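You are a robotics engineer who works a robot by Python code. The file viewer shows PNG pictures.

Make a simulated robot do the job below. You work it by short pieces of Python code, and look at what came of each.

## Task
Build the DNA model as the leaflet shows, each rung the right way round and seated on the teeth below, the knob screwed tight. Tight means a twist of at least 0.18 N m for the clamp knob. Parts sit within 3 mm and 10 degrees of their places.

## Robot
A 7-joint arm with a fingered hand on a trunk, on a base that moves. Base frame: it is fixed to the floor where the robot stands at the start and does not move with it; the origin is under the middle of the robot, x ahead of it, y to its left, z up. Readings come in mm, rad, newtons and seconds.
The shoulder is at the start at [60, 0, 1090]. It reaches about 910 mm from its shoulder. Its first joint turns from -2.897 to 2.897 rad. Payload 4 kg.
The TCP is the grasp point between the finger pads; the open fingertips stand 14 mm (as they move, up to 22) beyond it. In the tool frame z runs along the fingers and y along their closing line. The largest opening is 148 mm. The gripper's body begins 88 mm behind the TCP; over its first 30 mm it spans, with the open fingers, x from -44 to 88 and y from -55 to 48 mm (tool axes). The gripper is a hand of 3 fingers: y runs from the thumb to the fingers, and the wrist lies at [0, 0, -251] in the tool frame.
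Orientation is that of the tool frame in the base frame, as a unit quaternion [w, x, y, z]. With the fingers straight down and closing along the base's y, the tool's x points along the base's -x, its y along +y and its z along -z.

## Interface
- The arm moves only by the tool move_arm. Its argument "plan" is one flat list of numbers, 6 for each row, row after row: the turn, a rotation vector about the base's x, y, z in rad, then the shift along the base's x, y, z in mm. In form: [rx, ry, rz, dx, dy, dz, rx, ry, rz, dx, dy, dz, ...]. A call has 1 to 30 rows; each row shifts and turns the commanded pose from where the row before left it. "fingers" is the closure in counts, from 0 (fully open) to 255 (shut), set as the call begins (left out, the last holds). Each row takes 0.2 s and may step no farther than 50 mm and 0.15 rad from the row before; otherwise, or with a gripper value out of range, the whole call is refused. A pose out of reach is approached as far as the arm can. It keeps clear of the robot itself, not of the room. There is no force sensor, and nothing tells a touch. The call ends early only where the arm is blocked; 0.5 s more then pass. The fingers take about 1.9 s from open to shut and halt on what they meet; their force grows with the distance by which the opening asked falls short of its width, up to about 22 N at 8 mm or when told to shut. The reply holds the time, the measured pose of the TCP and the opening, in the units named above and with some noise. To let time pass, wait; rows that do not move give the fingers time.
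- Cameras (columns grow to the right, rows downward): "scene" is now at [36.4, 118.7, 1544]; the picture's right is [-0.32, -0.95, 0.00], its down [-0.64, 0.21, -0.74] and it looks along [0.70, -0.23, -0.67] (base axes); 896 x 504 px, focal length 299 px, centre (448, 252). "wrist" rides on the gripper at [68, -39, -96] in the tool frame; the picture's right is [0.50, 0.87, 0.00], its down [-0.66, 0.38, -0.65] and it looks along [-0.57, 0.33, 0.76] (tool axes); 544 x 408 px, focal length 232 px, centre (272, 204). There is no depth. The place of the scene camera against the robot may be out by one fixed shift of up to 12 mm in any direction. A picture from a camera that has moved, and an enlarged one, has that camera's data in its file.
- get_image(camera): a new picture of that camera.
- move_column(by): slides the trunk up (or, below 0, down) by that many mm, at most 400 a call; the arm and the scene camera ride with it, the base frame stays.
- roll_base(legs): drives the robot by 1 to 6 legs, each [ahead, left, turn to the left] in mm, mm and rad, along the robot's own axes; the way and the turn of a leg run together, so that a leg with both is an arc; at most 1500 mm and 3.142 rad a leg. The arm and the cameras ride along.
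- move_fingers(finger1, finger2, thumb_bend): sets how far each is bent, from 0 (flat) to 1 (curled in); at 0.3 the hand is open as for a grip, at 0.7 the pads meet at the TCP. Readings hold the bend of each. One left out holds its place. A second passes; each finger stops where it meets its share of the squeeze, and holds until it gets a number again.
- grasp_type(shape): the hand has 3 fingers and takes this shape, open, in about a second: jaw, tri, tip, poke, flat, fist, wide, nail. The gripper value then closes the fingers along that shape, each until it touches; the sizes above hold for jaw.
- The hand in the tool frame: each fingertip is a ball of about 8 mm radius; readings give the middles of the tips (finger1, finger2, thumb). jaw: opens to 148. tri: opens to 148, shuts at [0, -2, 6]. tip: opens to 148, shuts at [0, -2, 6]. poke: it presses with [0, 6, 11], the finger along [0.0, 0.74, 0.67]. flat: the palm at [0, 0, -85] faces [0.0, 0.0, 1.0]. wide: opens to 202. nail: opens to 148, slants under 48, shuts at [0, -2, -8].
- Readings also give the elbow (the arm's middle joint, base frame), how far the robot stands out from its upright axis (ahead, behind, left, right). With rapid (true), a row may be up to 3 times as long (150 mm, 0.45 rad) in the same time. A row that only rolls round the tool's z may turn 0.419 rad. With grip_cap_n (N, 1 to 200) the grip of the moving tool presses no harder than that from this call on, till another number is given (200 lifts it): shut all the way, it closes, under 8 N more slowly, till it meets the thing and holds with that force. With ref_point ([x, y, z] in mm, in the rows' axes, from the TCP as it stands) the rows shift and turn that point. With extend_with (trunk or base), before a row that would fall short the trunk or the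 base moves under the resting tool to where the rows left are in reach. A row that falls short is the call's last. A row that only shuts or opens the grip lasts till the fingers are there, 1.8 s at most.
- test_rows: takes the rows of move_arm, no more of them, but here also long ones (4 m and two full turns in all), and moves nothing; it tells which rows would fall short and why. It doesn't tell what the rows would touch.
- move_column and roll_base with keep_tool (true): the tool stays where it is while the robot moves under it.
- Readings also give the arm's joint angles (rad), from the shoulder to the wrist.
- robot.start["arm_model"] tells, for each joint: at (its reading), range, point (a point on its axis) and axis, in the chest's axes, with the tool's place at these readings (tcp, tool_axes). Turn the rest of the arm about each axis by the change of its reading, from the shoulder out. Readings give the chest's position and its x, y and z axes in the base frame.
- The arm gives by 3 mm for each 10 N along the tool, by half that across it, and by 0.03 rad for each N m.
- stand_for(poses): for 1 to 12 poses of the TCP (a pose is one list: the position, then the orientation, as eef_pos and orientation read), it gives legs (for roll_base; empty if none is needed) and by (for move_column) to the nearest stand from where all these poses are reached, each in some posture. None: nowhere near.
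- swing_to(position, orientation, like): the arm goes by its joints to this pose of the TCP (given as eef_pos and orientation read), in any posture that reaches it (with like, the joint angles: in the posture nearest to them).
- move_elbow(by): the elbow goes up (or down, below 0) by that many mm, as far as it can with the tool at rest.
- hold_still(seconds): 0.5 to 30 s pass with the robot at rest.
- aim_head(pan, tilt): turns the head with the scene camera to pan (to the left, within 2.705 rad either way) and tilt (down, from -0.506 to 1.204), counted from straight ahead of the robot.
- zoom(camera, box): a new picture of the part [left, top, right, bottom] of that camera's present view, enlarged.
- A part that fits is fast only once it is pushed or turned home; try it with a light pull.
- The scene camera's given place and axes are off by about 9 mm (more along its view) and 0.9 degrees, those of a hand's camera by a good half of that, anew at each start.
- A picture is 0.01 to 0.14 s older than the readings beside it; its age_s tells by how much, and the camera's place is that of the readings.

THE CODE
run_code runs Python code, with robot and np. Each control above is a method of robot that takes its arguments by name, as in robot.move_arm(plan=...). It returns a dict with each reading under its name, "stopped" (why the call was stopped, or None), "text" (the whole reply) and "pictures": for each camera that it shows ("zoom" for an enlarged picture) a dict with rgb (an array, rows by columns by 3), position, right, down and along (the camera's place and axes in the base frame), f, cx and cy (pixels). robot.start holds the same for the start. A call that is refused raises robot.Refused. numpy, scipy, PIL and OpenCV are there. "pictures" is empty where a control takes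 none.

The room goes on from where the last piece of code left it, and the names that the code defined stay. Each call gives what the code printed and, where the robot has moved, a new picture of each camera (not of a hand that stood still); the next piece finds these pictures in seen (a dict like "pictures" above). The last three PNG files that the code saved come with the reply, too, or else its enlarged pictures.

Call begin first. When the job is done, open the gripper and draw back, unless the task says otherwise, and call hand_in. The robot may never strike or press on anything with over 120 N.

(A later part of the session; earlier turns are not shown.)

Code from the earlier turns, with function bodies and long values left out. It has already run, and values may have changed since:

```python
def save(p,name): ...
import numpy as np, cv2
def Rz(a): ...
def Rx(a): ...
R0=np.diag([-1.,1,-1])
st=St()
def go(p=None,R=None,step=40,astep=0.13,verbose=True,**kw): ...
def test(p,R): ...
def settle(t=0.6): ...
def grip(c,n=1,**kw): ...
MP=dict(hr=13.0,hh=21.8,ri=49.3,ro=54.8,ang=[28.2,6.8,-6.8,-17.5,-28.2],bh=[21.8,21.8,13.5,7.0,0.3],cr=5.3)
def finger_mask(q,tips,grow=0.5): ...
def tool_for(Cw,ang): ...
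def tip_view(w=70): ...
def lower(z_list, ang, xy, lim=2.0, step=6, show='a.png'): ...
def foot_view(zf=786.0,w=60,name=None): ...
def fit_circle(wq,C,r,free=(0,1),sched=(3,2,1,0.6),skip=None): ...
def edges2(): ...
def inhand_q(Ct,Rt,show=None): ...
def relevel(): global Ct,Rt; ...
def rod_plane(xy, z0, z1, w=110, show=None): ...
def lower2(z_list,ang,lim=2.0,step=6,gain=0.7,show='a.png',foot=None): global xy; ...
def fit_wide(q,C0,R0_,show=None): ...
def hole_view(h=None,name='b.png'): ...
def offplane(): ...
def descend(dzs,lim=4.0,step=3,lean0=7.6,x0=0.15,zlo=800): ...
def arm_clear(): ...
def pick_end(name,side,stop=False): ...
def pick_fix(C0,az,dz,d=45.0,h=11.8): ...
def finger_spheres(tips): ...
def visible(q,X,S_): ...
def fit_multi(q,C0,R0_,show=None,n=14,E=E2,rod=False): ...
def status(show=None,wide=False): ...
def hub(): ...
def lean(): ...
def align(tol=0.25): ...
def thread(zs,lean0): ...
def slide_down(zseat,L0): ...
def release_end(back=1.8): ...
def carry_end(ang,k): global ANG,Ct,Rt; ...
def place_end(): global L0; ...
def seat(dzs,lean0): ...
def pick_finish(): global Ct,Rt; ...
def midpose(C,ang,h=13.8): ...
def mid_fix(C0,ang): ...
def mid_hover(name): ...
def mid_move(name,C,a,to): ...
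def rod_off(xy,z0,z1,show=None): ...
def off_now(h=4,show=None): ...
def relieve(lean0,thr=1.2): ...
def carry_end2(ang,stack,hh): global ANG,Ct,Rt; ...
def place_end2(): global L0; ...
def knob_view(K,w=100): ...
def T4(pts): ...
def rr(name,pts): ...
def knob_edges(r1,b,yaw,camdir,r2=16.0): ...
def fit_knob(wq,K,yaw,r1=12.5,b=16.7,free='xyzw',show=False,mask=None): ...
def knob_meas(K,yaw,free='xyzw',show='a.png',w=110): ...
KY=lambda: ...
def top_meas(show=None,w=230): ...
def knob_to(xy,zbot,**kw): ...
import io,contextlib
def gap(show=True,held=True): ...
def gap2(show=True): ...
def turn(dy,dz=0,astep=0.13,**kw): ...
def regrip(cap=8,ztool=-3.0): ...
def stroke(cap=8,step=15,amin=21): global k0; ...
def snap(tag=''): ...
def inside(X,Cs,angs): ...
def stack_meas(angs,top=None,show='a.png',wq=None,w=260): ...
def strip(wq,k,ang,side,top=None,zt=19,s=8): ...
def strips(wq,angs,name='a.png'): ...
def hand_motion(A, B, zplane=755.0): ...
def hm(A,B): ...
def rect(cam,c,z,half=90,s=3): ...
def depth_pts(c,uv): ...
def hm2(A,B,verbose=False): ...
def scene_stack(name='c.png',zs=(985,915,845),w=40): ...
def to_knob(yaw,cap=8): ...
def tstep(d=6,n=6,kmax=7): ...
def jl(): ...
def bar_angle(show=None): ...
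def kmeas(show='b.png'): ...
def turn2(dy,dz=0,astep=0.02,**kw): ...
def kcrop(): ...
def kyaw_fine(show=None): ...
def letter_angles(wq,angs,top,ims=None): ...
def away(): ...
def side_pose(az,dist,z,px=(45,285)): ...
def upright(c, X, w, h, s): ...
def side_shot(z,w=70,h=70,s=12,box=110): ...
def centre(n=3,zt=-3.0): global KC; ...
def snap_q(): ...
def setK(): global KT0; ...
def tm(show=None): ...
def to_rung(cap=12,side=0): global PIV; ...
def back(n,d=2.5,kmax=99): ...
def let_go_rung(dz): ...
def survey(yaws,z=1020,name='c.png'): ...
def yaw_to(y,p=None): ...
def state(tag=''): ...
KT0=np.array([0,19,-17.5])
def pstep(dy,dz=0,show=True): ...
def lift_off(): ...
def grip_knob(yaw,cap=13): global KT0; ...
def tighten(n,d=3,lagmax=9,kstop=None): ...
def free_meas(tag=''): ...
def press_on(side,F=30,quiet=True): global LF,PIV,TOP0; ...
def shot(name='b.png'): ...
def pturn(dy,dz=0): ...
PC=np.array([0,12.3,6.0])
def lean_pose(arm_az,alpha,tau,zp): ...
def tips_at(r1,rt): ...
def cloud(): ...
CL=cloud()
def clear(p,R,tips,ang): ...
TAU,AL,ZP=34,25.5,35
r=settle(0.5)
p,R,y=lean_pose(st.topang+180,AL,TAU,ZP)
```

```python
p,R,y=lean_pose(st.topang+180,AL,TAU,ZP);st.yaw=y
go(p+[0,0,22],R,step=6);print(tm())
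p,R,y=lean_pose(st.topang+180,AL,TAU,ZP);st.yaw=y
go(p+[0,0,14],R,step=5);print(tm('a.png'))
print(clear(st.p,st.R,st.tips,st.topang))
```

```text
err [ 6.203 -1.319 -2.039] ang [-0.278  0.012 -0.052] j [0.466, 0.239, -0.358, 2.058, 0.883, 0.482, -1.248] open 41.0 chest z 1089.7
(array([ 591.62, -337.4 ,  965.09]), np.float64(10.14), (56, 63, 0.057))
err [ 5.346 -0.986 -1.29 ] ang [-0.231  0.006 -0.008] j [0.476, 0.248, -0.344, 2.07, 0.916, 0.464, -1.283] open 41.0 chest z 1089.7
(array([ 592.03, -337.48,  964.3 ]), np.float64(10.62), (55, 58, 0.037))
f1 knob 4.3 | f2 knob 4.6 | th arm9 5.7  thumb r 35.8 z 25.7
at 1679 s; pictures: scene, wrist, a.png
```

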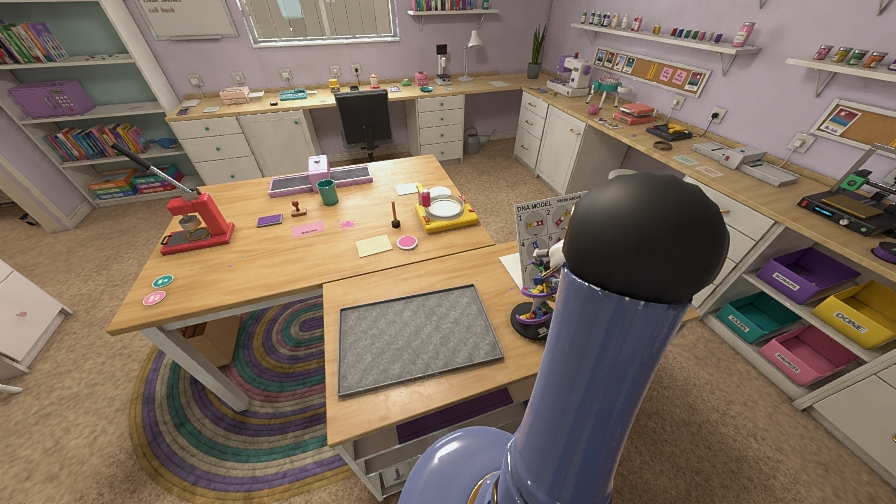

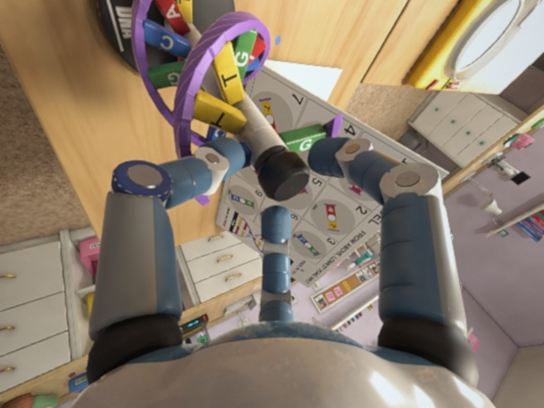

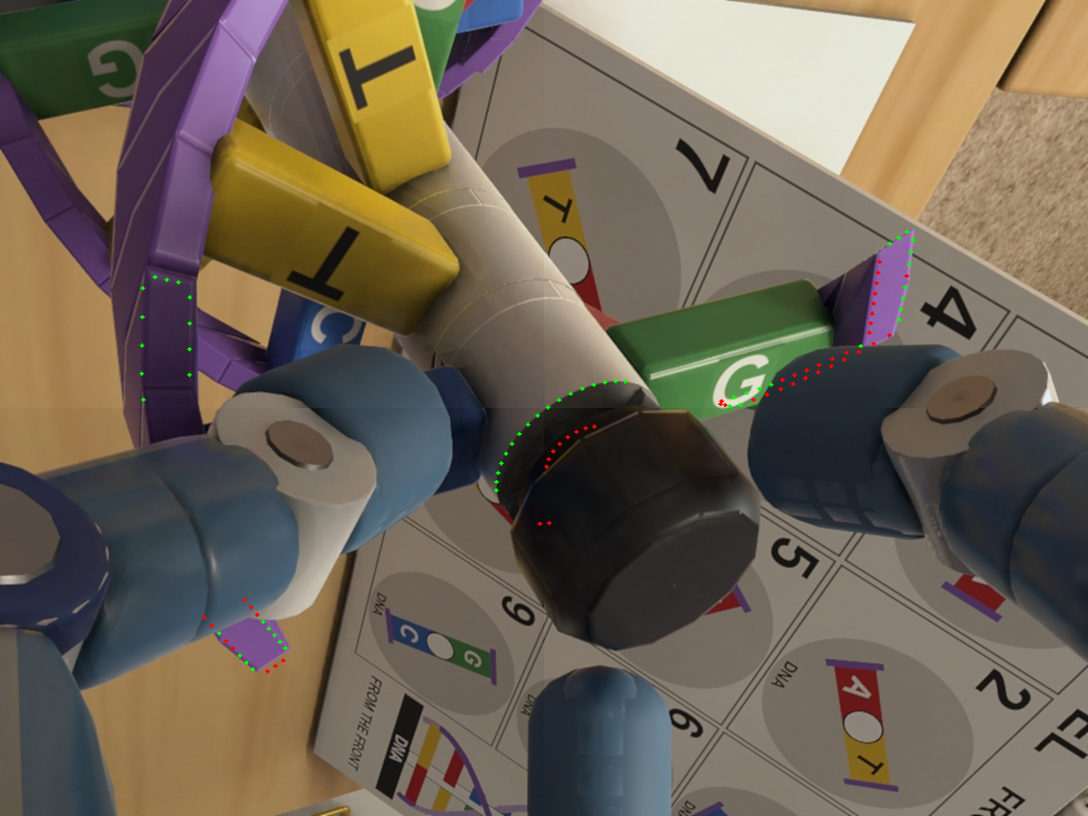

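```python
p,R,y=lean_pose(st.topang+180,AL,TAU,ZP);st.yaw=y
go(p+[0,0,7],R,step=4);print(tm(),st.last['fingertips'])
print(clear(st.p,st.R,st.tips,st.topang))
p,R,y=lean_pose(st.topang+180,AL,TAU,ZP);st.yaw=y
go(p+[0,0,2],R,step=3);print(tm('a.png'),st.last['fingertips'])
print(clear(st.p,st.R,st.tips,st.topang))
```

```text
err [ 5.97  -1.397 -1.793] ang [-0.278  0.011 -0.333] j [0.492, 0.262, -0.328, 2.079, 0.955, 0.45, -1.326] open 41.0 chest z 1089.7
(array([ 591.74, -337.9 ,  964.38]), np.float64(9.73), (50, 54, 0.064)) [[25.2, 14.0, 5.8], [-24.8, 15.5, 5.8], [0.4, -30.5, 6.2]]
f1 knob 2.5 | f2 knob 1.3 | th arm9 1.8  thumb r 35.2 z 17.8
err [ 5.506 -0.887 -1.375] ang [-0.117 -0.033  0.01 ] j [0.499, 0.271, -0.318, 2.087, 0.981, 0.435, -1.346] open 41.0 chest z 1089.7
(array([ 591.72, -338.02,  964.82]), np.float64(9.68), (46, 53, 0.058)) [[25.2, 14.0, 5.8], [-24.8, 15.5, 5.8], [0.4, -30.5, 6.2]]
f1 knob 2.2 | f2 knob 1.6 | th arm9 2.0 bb9 2.8  thumb r 35.4 z 12.5
at 1680 s; pictures: scene, wrist, a.png
```

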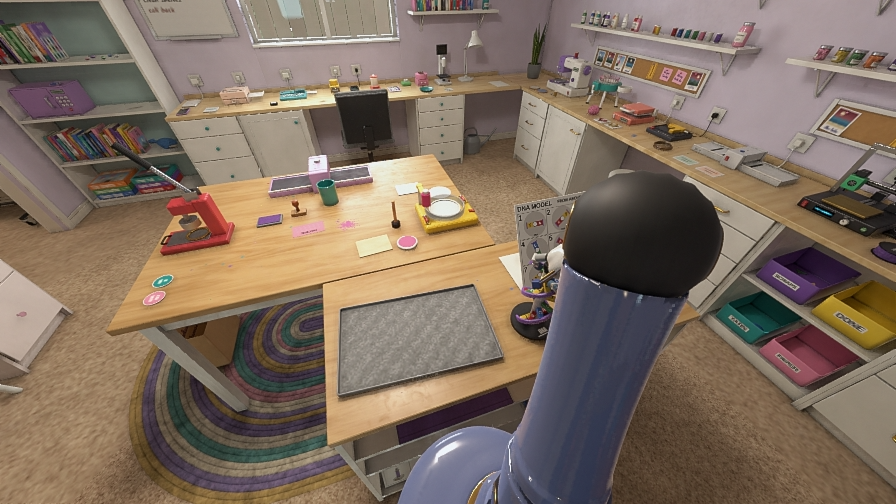

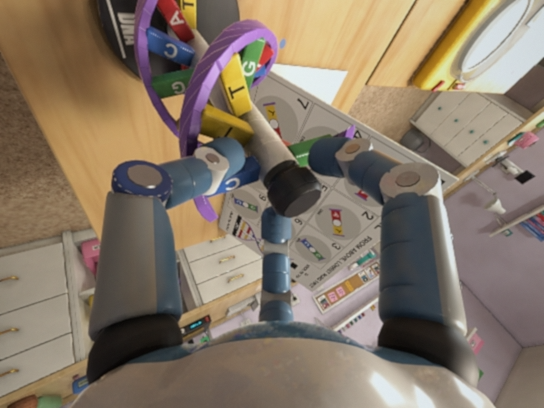

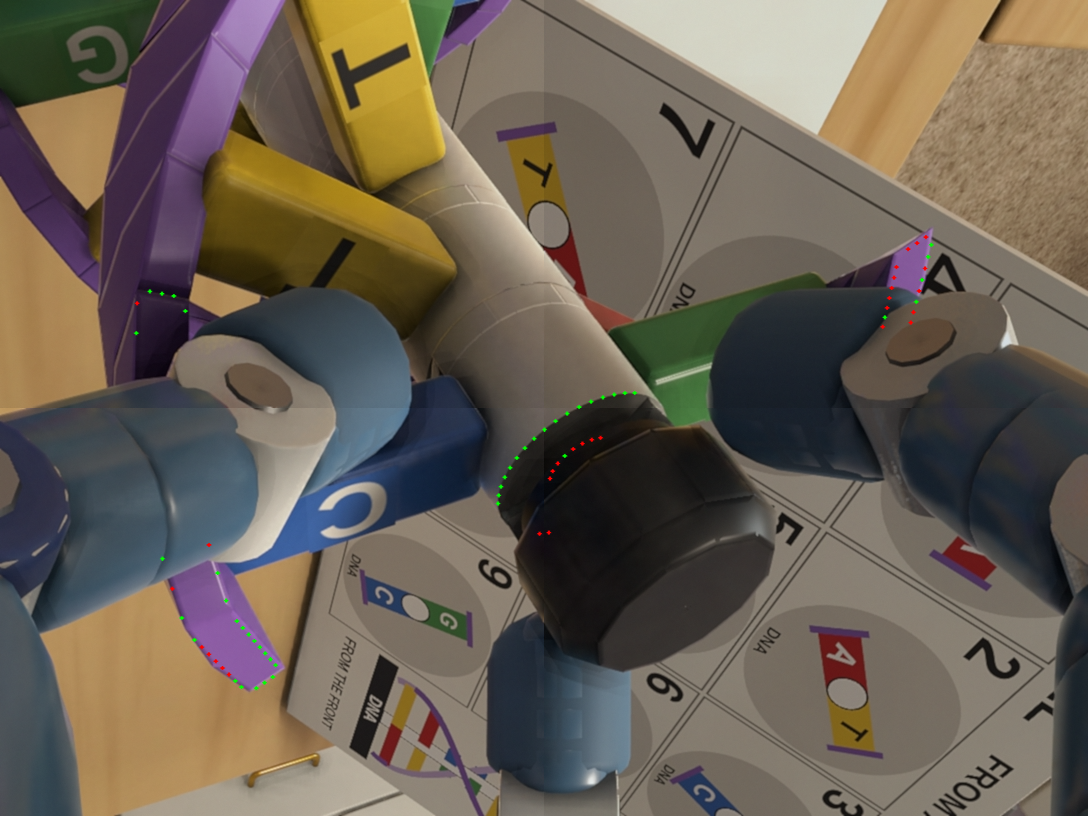

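```python
def kq():
    setK()
    return kyaw_fine('b.png')
print('before',tm(),kq())
p,R,y=lean_pose(st.topang+180,AL,TAU,ZP);st.yaw=y
go(p+[0,0,0.7],R,step=3)
for c in (190,200,215,255):
    r=grip(c,n=3,grip_cap_n=22);r=settle(0.5)
    print(c,r['fingertips'],r['eef_pos'],tm('a.png'),kq())
```

```text
before (array([ 591.81, -338.25,  964.65]), np.float64(9.58), (46, 52, 0.04)) (11.0, np.float64(0.88), 8.6)
err [ 6.719 -1.663 -1.443] ang [-0.117 -0.033  0.153] j [0.503, 0.272, -0.316, 2.087, 0.986, 0.435, -1.353] open 41.0 chest z 1089.7
190 [[23.5, 14.0, 6.4], [-23.8, 13.2, 5.7], [-0.3, -27.3, 5.0]] [585.6, -336.1, 996.9] (array([ 592.13, -338.03,  964.68]), np.float64(9.77), (50, 52, 0.058)) (9.8, np.float64(0.86), 8.1)
200 [[20.8, 10.4, 5.5], [-22.6, 11.2, 5.8], [0.4, -21.2, 4.0]] [585.7, -333.9, 996.2] (array([ 590.76, -338.45,  964.65]), np.float64(10.98), (50, 53, 0.08)) (11.2, np.float64(0.87), 9.1)
215 [[18.6, 4.1, 3.5], [-22.4, 8.1, 5.4], [-0.5, -12.1, 0.2]] [585.8, -333.3, 996.5] (array([ 591.76, -339.83,  964.96]), np.float64(10.46), (27, 29, 0.095)) (15.9, np.float64(0.86), 13.4)
255 [[18.7, 4.6, 3.4], [-22.4, 8.1, 5.4], [-0.5, -12.1, 0.2]] [586.4, -333.3, 995.9] (array([ 589.24, -335.52,  966.94]), np.float64(12.73), (21, 28, 0.094)) (15.8, np.float64(0.86), 12.9)
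at 1690 s; pictures: scene, wrist, a.png, b.png
```

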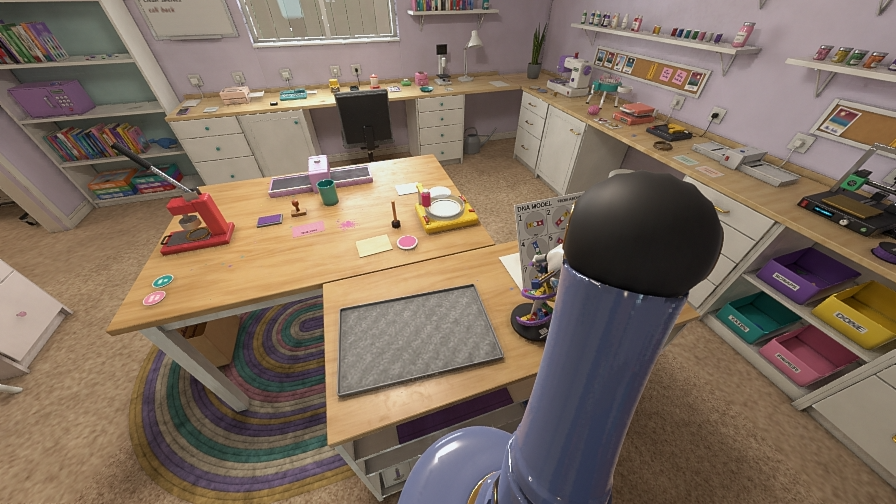

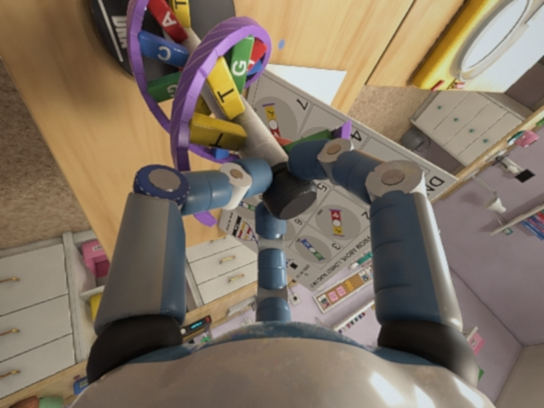

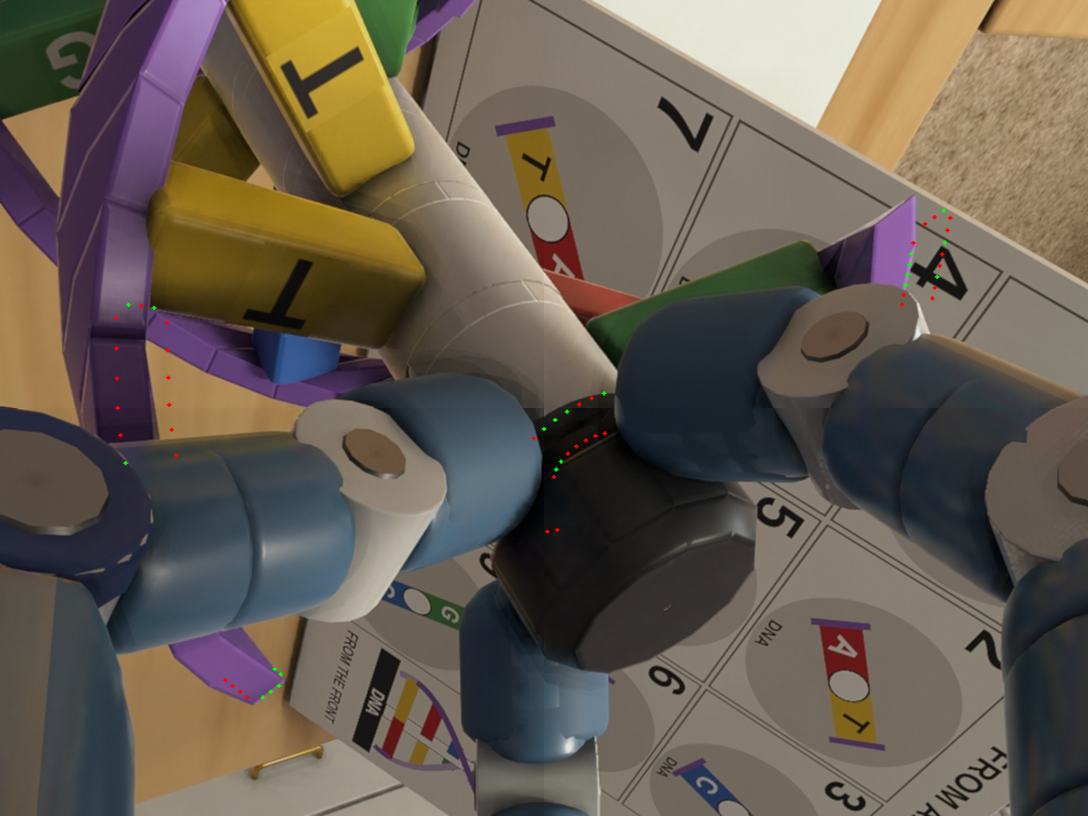

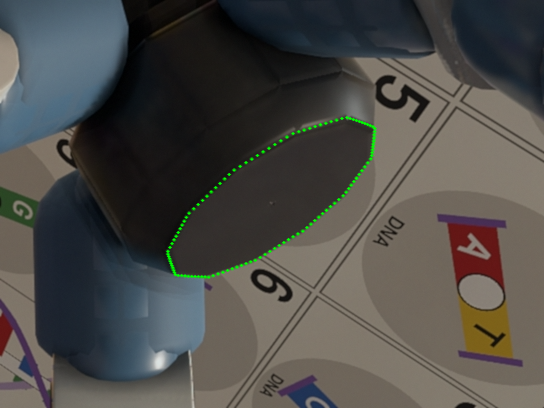

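```python
st.top=np.array([591.8,-338.2,964.65]);
for c in (215,200,190,181):
    r=grip(c,n=3,grip_cap_n=22);r=settle(0.5)
    print(c,r['fingertips'],r['eef_pos'])
def multi(das=(0,-4,4,8),dps=((0,0),)):
    a0=st.topang;best=None;T0=st.top.copy()
    for dp in dps:
      for da in das:
        st.topang=a0+da;st.top=T0+[dp[0],dp[1],0];setK()
        with contextlib.redirect_stdout(io.StringIO()): C,a,ql=top_meas(None)
        if best is None or ql[0]>best[2][0]: best=(C,a,ql)
    st.top,st.topang,ql=best
    return tm('a.png')
print(multi(),kq())
```

```text
215 [[18.7, 4.6, 3.4], [-22.4, 8.1, 5.4], [-0.5, -12.1, 0.2]] [586.3, -333.2, 995.9]
200 [[21.0, 6.2, 4.1], [-22.6, 8.7, 5.9], [0.1, -12.7, -0.4]] [584.2, -334.5, 999.2]
190 [[21.6, 6.2, 2.9], [-24.2, 9.2, 4.5], [-0.3, -13.9, -0.8]] [584.2, -334.7, 999.0]
181 [[22.8, 8.7, 4.0], [-26.3, 10.7, 5.1], [-1.1, -16.4, -0.5]] [585.5, -334.3, 999.4]
(array([ 588.76, -333.36,  967.04]), np.float64(17.24), (43, 50, 0.104)) (15.3, np.float64(0.87), 14.1)
at 1698 s; pictures: scene, wrist, a.png, b.png
```

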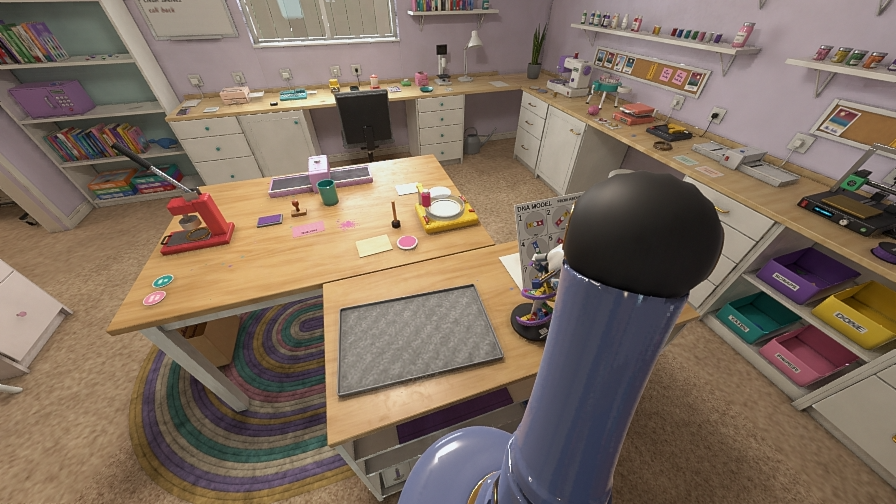

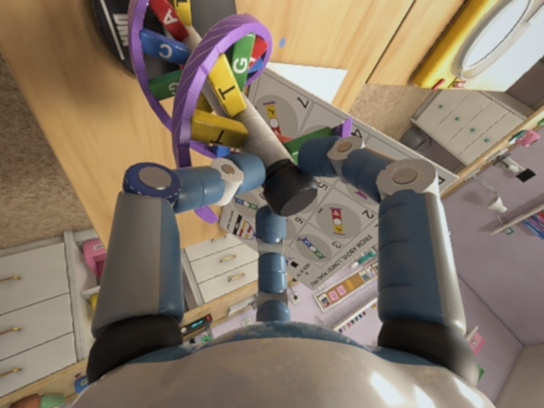

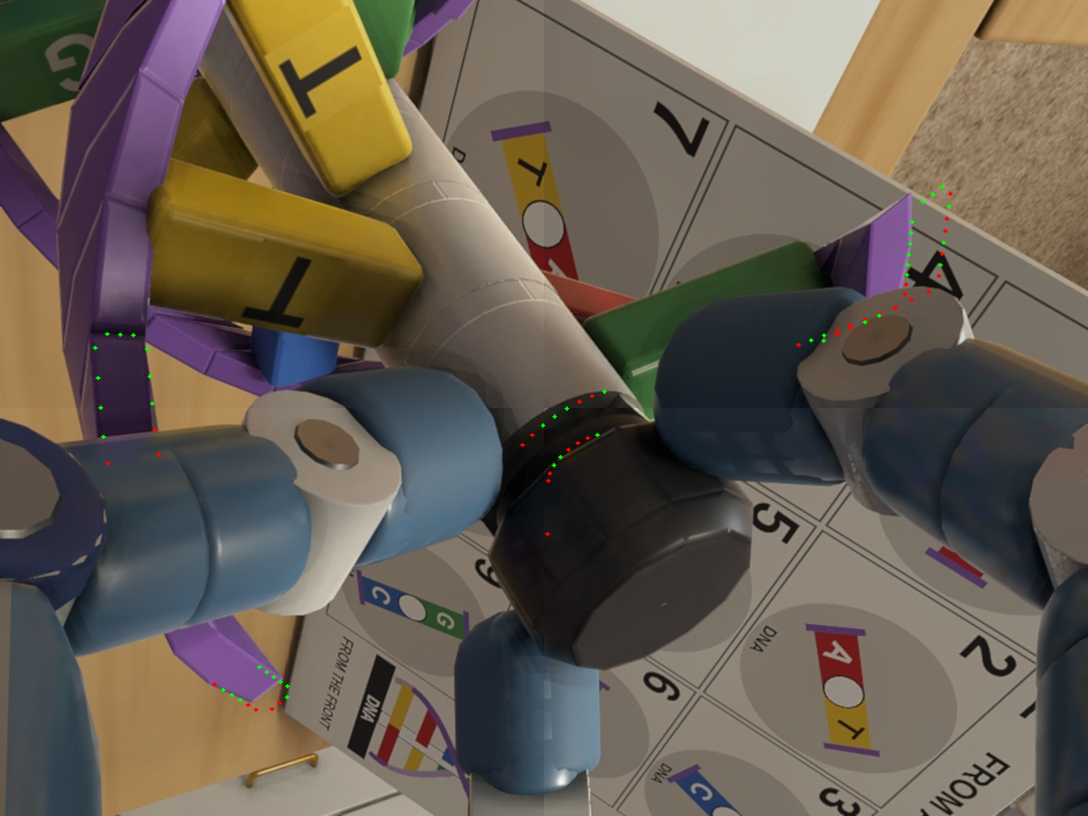

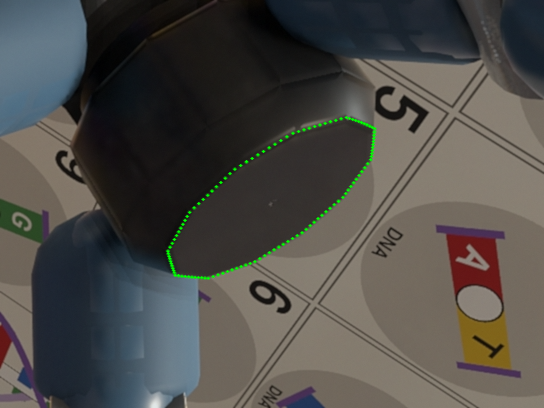

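```python
st.tips=np.array(st.last['fingertips'],float)
with contextlib.redirect_stdout(io.StringIO()):
    f=knob_meas(st.p+st.R@KT0,st.KNOBYAW%30,w=150,show=None)
print(f['K'],f['yaw'])
st.top=f['K']-[0,0,47.8];st.topang=16
print(multi(das=(0,-3,3)))
print(clear(st.p,st.R,st.tips,st.topang))
print(st.last['text'])
```

```text
[ 587.689 -333.989 1015.169] 8.034551472313915
(array([ 588.72, -333.32,  966.86]), np.float64(17.44), (44, 54, 0.078))
f1 hub 2.2 knob -3.5 | f2  | th arm9 -1.1 hub 3.4 knob 4.3  thumb r 23.9 z 22.6
t: 1698.2
eef_pos: [585.6, -334.3, 999.5]
orientation: [0.237, 0.763, 0.576, 0.176]
opening: 40.4
shape: jaw
bend: [0.62, 0.59, 0.61]
fingertips: [[23.5, 8.3, 3.8], [-26.3, 10.7, 5.1], [-0.8, -16.8, -0.5]]
joint angles: [0.497, 0.269, -0.318, 2.089, 0.983, 0.431, -1.34]
elbow: [283.8, -99.0, 1407.8]
trunk travel left (down, up): [-525.0, 65.0]
robot x, y, heading: [121.7, -30.7, -0.004]
stands out: [497.0, 323.0, 316.0, 366.0]
chest position: [120.2, -30.2, 1089.7]
chest axes: [[1.0, 0.0, 0.0001], [0.0, 1.0, -0.0004], [-0.0001, 0.0004, 1.0]]
head pan, tilt: [-0.323, 0.74]
at 1698 s; pictures: scene, wrist, a.png
```

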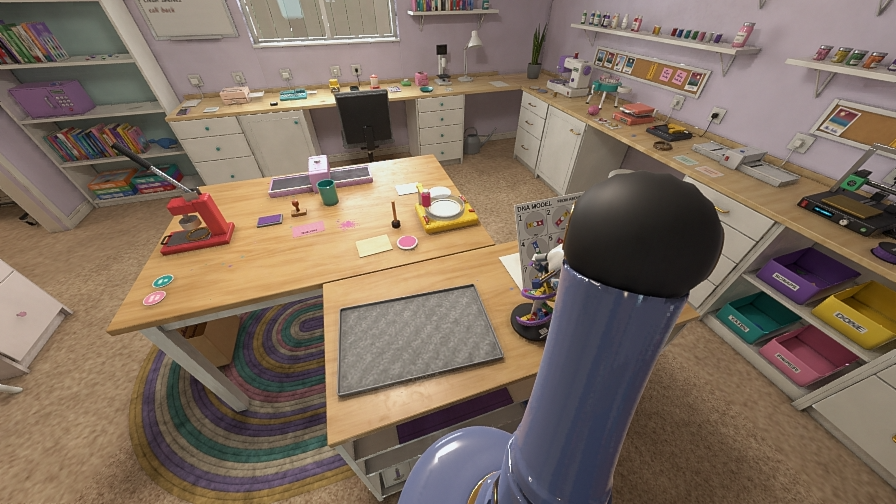

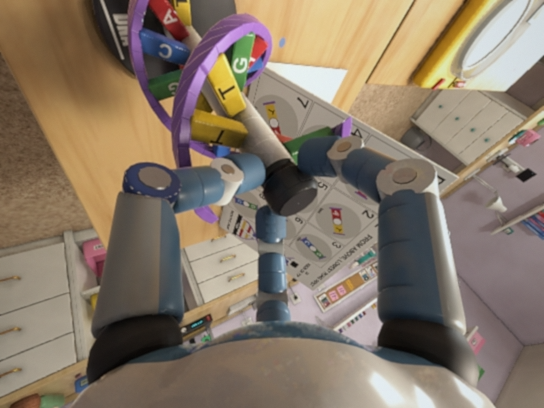

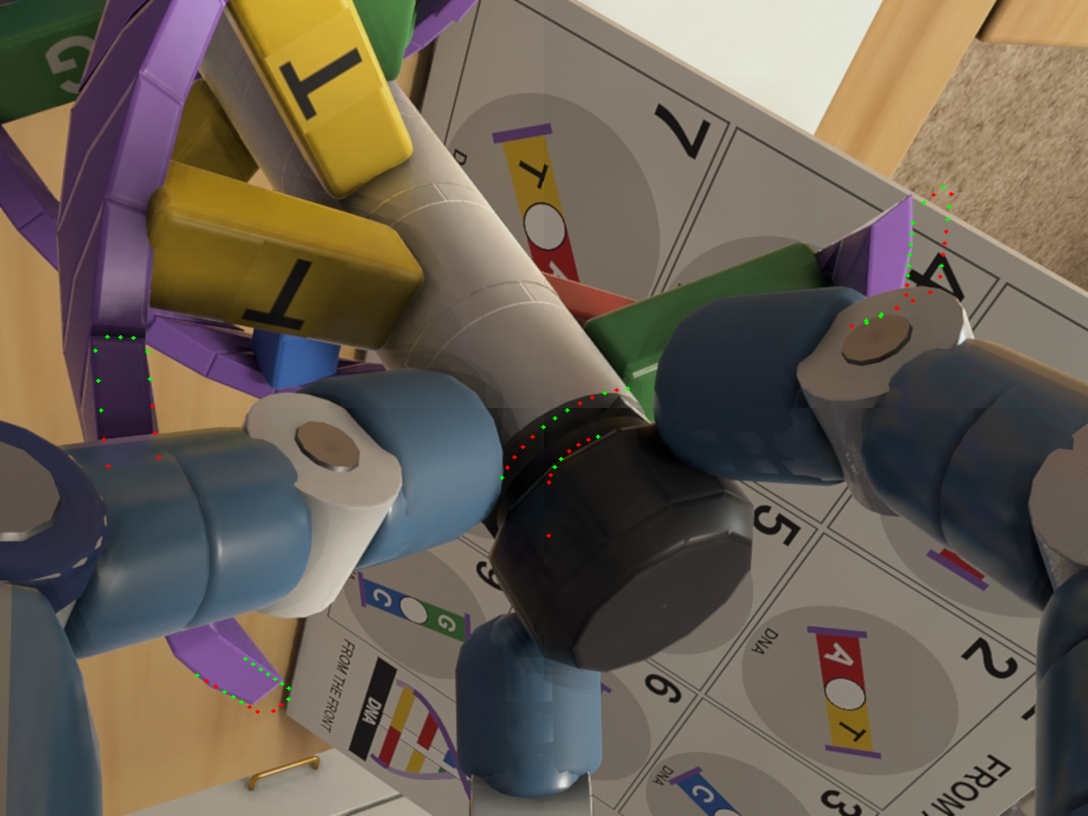

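```python
for c in (174,167,160):
    r=grip(c,n=3,grip_cap_n=22);r=settle(0.5)
    print(c,r['fingertips'],r['eef_pos'],r['opening'])
st.tips=np.array(r['fingertips'],float)
print(multi(das=(0,-3,3),dps=((0,0),(-2,2),(2,2),(-3,-1))))
print(clear(st.p,st.R,st.tips,st.topang))
```

```text
174 [[28.0, 15.8, 5.8], [-26.3, 14.8, 4.8], [-0.1, -30.5, 6.0]] [584.6, -336.2, 997.9] 47.5
167 [[29.4, 16.6, 5.6], [-28.9, 17.0, 5.2], [0.1, -32.9, 6.0]] [584.6, -336.2, 997.9] 50.6
160 [[31.1, 17.6, 6.8], [-30.2, 18.7, 6.4], [0.1, -35.6, 5.9]] [584.6, -336.2, 997.9] 54.5
(array([ 589.15, -336.99,  964.79]), np.float64(17.8), (46, 52, 0.041))
f1  | f2  | th bb9 2.8 bb8 3.3  thumb r 36.9 z 8.9
at 1703 s; pictures: scene, wrist, a.png
```

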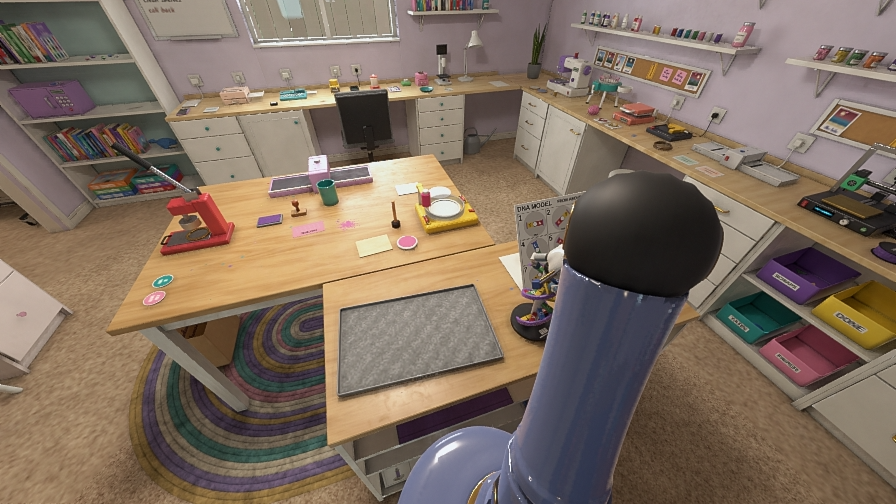

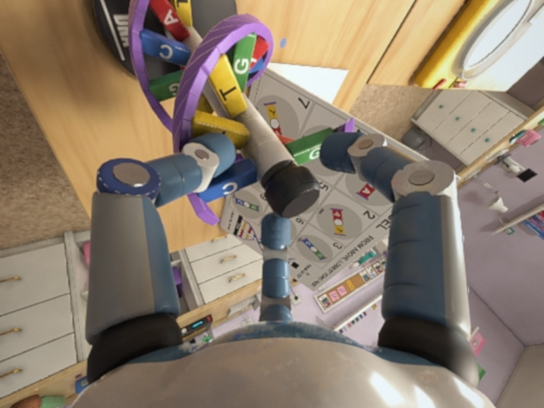

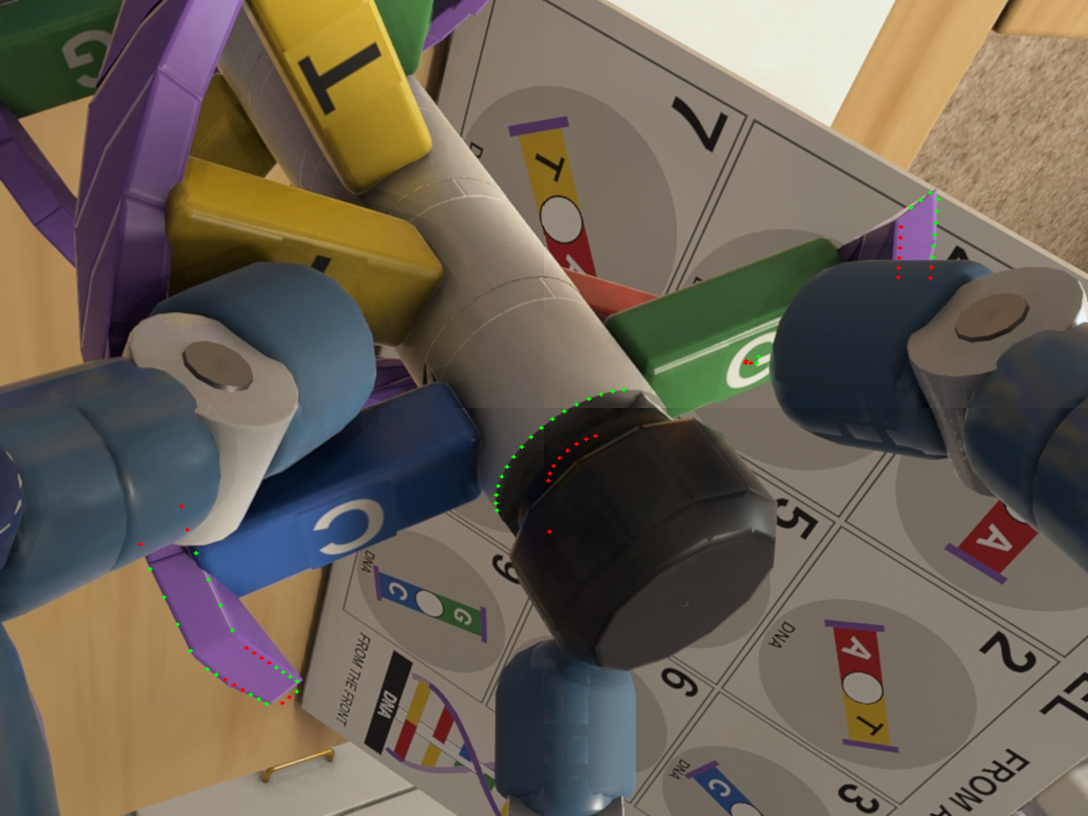

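```python
print(kq())
r=grip(172,n=3);r=settle(0.5);st.tips=np.array(r['fingertips'],float)
for dz in (0,5,10,15,20): print(dz,clear(st.p+[0,0,dz],st.R,st.tips,st.topang))
go(st.p+[0,0,22],step=5)
print(multi(das=(0,-3,3)),kq(),bar_angle())
```

```text
(15.3, np.float64(0.87), 13.7)
0 f1 knob 5.1 | f2  | th arm9 4.8 bb9 5.1 bb8 6.0  thumb r 34.1 z 10.6
5 f1 knob 5.1 | f2  | th arm9 4.8  thumb r 34.1 z 15.6
10 f1 knob 5.7 | f2  | th arm9 5.3  thumb r 34.1 z 20.6
15 f1  | f2  | th   thumb r 34.1 z 25.6
20 f1  | f2  | th   thumb r 34.1 z 30.6
err [ 4.619 -1.463 -1.643] ang [-0.111 -0.112 -0.174] j [0.461, 0.232, -0.36, 2.063, 0.876, 0.473, -1.227] open 48.6 chest z 1089.7
(array([ 589.61, -336.55,  964.22]), np.float64(16.96), (55, 66, 0.066)) (13.0, np.float64(0.8), 13.6) 9.63
at 1707 s; pictures: scene, wrist, a.png, b.png
```

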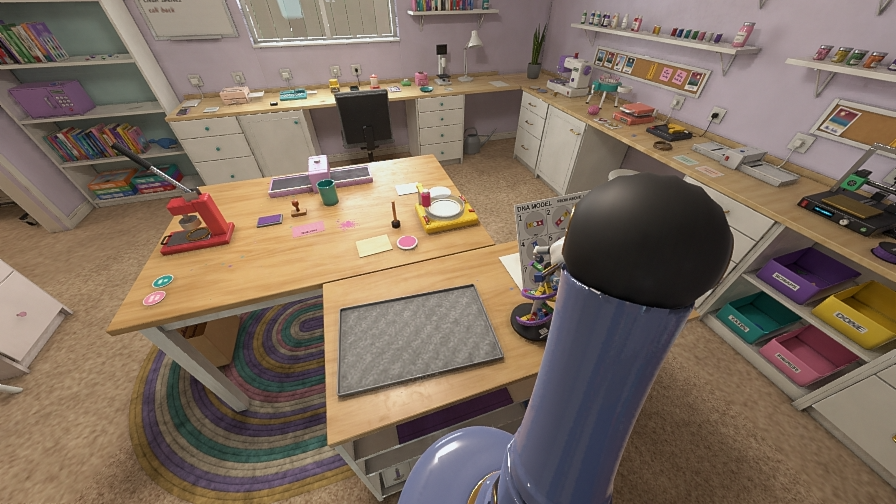

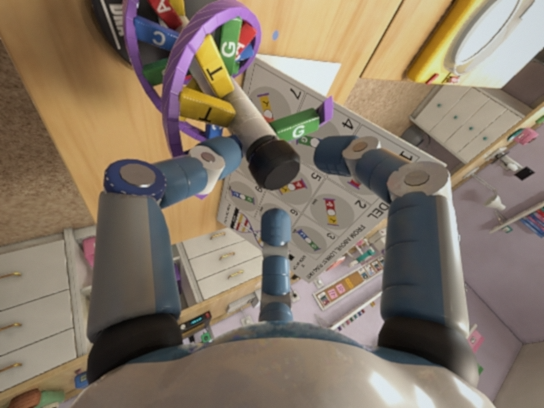

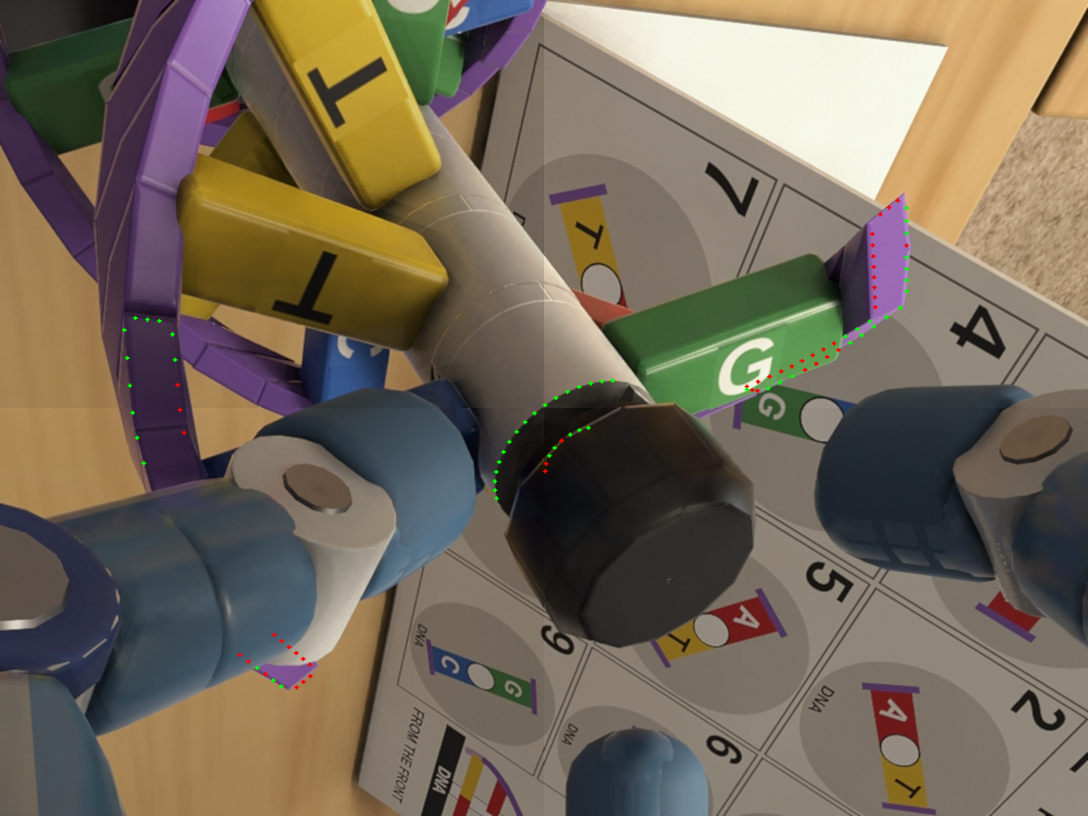

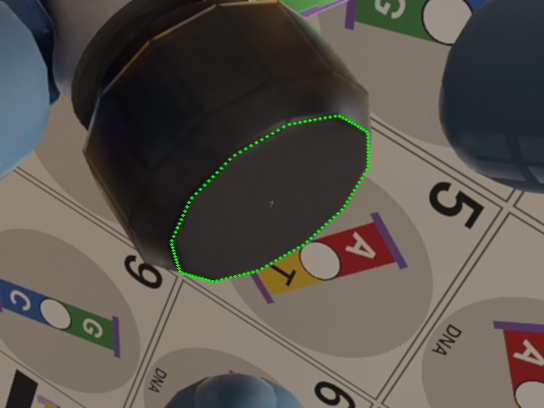

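```python
go(st.p+[0,0,25],step=8)
for b in ((0.55,0.61,0.576),(0.58,0.64,0.576),(0.58,0.64,0.62),(0.58,0.64,0.66),(0.55,0.61,0.576)):
    r=robot.move_fingers(finger1=b[0],finger2=b[1],thumb_bend=b[2]);st.last=r
    print(b,r['fingertips'],r['bend'],r['opening'],r['shape'])
print(multi(das=(0,)),kq(),bar_angle())
print({k:(v.shape,v.min(0).round(1),v.max(0).round(1)) for k,v in CL.items()})
```

```text
err [ 5.219  0.737 -1.243] ang [-0.111 -0.112 -0.174] j [0.421, 0.19, -0.396, 2.03, 0.761, 0.52, -1.103] open 48.6 chest z 1089.7
(0.55, 0.61, 0.576) [[31.0, 18.7, 5.3], [-21.8, 12.9, 5.7], [0.0, -32.3, 6.0]] [0.55, 0.61, 0.57] 42.9 fingers
(0.58, 0.64, 0.576) [[28.1, 16.2, 5.0], [-16.2, 10.3, 4.8], [0.0, -32.3, 6.0]] [0.57, 0.64, 0.57] 40.1 fingers
(0.58, 0.64, 0.62) [[28.1, 16.2, 5.0], [-16.2, 10.3, 4.8], [-0.4, -22.9, 6.5]] [0.57, 0.64, 0.62] 32.5 fingers
(0.58, 0.64, 0.66) [[28.1, 16.2, 5.0], [-16.2, 10.3, 4.8], [-0.7, -15.8, 5.4]] [0.57, 0.64, 0.65] 27.2 fingers
(0.55, 0.61, 0.576) [[31.3, 17.7, 5.1], [-20.6, 12.1, 5.9], [-0.5, -31.7, 6.1]] [0.55, 0.61, 0.57] 44.3 fingers
(array([ 589.06, -337.65,  964.68]), np.float64(17.22), (63, 66, 0.049)) (13.1, np.float64(0.84), 12.9) None
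{'arm9': ((988, 3), array([-50. ,  -6.2,   5.5]), array([50. ,  6.2, 17.3])), 'bb9': ((342, 3), array([-55. , -25.8,   0.4]), array([55. , 25.8, 22. ])), 'hub': ((1008, 3), array([-13., -13.,   0.]), array([13., 13., 26.])), 'knob': ((1008, 3), array([-15.7, -15.7,  31. ]), array([15.7, 15.7, 44. ])), 'arm8': ((988, 3), array([-44.1, -34.4, -16.5]), array([44.1, 34.4, -4.7])), 'bb8': ((342, 3), array([-54.5, -49.4, -21.6]), array([54.5, 49.4, -0. ]))}
at 1713 s; pictures: scene, wrist, a.png, b.png
```

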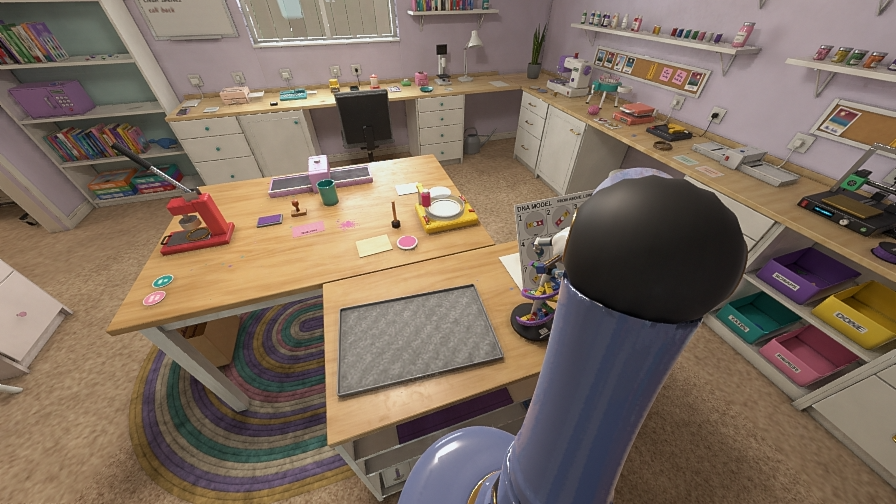

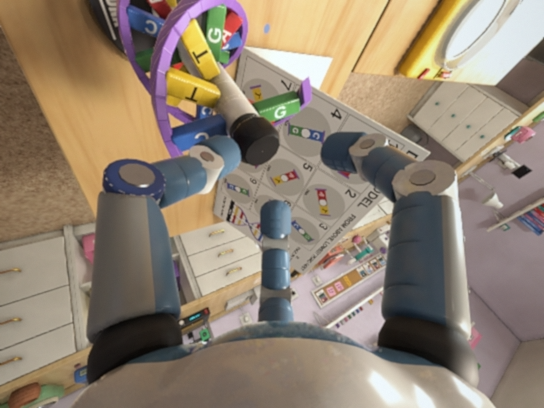

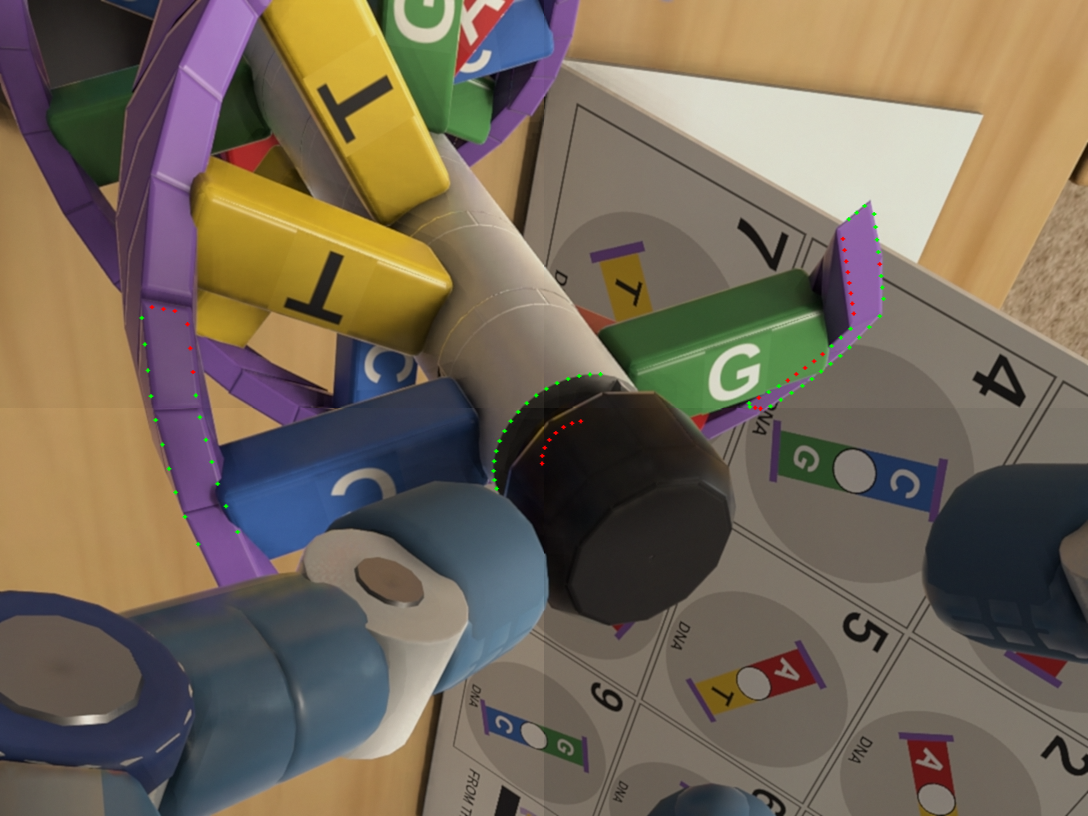

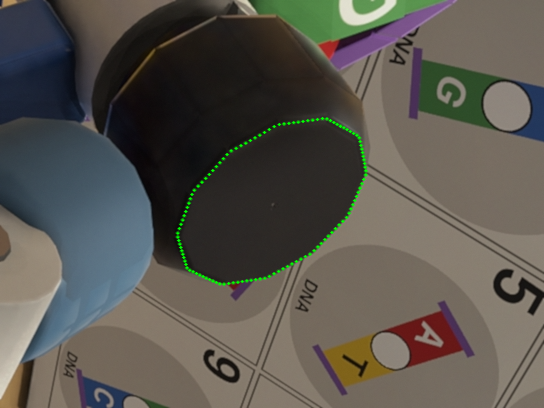

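```python
def b_of(r): return 0.3+(82-r)/185
def fing(r1=None,r2=None,rt=None):
    kw={}
    if r1 is not None: kw['finger1']=float(b_of(r1))
    if r2 is not None: kw['finger2']=float(b_of(r2))
    if rt is not None: kw['thumb_bend']=float(b_of(rt))
    r=robot.move_fingers(**kw);st.last=r;st.tips=np.array(r['fingertips'],float);return r
def tips3(r1,r2,rt): return np.array([[0.866*r1,0.5*r1,6],[-0.866*r2,0.5*r2,6],[0,-rt,6]])
for tau,zp,yc,al,rt in ((34,36,12,26,30),(34,35.5,12,27,29),(36,36,12,27,29),(38,36,12,27,29),(38,36,12,28,28)):
    PC=np.array([0,yc,6.]);p,R,y=lean_pose(st.topang+180,al,tau,zp)
    print(tau,zp,yc,al,rt,y,clear(p,R,tips3(31,31,rt),st.topang))
    PC=np.array([6,yc,6.]);p,R,y=lean_pose(st.topang+180,al,tau,zp)
    print('      end',clear(p,R,tips3(34,20,rt),st.topang+7))
PC=np.array([0,12,6.]);p,R,y=lean_pose(st.topang+180,27,36,36);print(test(p,R))
```

```text
34 36 12 26 30 -98.78173906069782 f1 knob 3.8 | f2 knob 3.8 | th arm9 1.6 bb9 2.9  thumb r 34.8 z 12.5
      end f1 knob 0.6 | f2 knob 0.2 | th arm9 0.3 bb9 2.4  thumb r 35.3 z 12.5
34 35.5 12 27 29 -99.78173906069782 f1 knob 3.8 | f2 knob 3.8 | th arm9 1.8 bb9 3.7  thumb r 34.0 z 12.6
      end f1 knob 0.6 | f2 hub 5.9 knob 0.2 | th arm9 0.4 bb9 3.2  thumb r 34.5 z 12.6
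36 36 12 27 29 -99.78173906069782 f1 knob 3.8 | f2 knob 3.8 | th arm9 1.4 bb9 3.3  thumb r 33.2 z 11.9
      end f1 knob 0.6 | f2 knob 0.2 | th arm9 -0.1 bb9 2.8  thumb r 33.7 z 11.9
38 36 12 27 29 -99.78173906069782 f1 knob 3.8 | f2 knob 3.8 | th arm9 0.9 bb9 2.4 bb8 5.8  thumb r 32.3 z 10.8
      end f1 knob 0.6 | f2 knob 0.2 | th arm9 -0.7 bb9 1.9 bb8 5.6  thumb r 32.9 z 10.8
38 36 12 28 28 -100.78173906069782 f1 knob 3.8 | f2 knob 3.8 | th arm9 1.1 bb9 3.6  thumb r 31.5 z 11.4
      end f1 knob 0.6 | f2 knob 0.2 | th arm9 -0.6 bb9 3.1  thumb r 32.1 z 11.4
every row is in reach
fingertips at the last pose, as now bent (base frame): [[605.0, -309.0, 1003.0], [592.0, -359.0, 1000.0], [560.0, -332.0, 974.0]]
at 1713 s; pictures: scene, wrist
```

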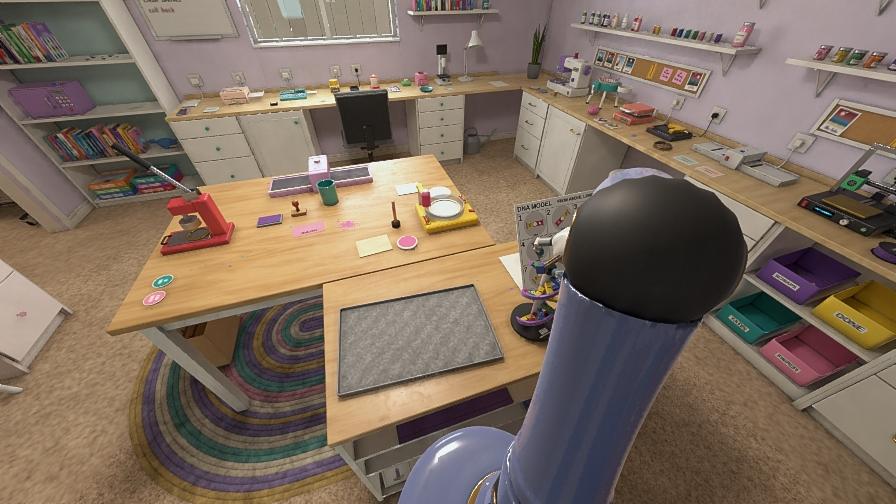

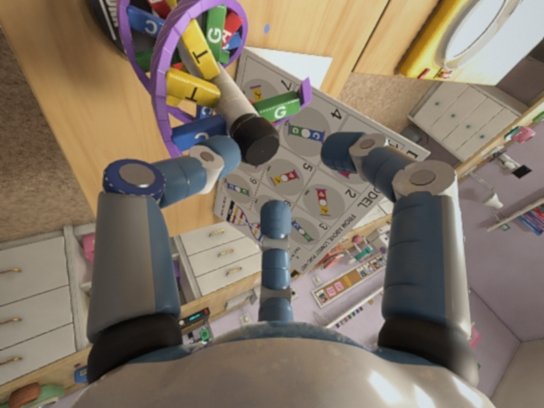

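```python
PC=np.array([0,12,6.]);AL,TAU,ZP=27,34,35.5
r=fing(31,31,29);print(st.tips)
for dz in (40,24,14,7,2):
    p,R,y=lean_pose(st.topang+180,AL,TAU,ZP);st.yaw=y
    go(p+[0,0,dz],R,step=5,verbose=False);print(dz,tm('a.png'),kq(),bar_angle(),clear(st.p,st.R,st.tips,st.topang))
```

```text
[[ 28.1  15.4   6.2]
 [-27.6  15.8   6.2]
 [  0.4 -30.4   5.9]]
40 (array([ 589.28, -337.85,  964.27]), np.float64(16.93), (61, 72, 0.076)) (13.8, np.float64(0.84), 12.4) None f1  | f2  | th   thumb r 35.5 z 52.3
24 (array([ 589.12, -337.32,  965.3 ]), np.float64(16.86), (60, 68, 0.077)) (12.9, np.float64(0.82), 13.2) None f1  | f2  | th   thumb r 35.0 z 34.8
14 (array([ 588.55, -337.43,  964.92]), np.float64(17.33), (52, 60, 0.059)) (13.9, np.float64(0.78), 12.7) 9.37 f1  | f2  | th   thumb r 34.7 z 26.3
7 (array([ 588.87, -336.82,  964.54]), np.float64(15.87), (50, 53, 0.052)) (14.5, np.float64(0.81), 13.9) 9.36 f1 knob 4.4 | f2 knob 5.2 | th arm9 1.6  thumb r 35.4 z 19.3
2 (array([ 588.83, -337.25,  964.08]), np.float64(16.04), (45, 52, 0.05)) (14.1, np.float64(0.87), 12.6) 9.31 f1 knob 5.5 | f2 knob 4.2 | th arm9 3.1 bb9 5.1  thumb r 35.3 z 14.3
at 1720 s; pictures: scene, wrist, a.png, b.png
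```

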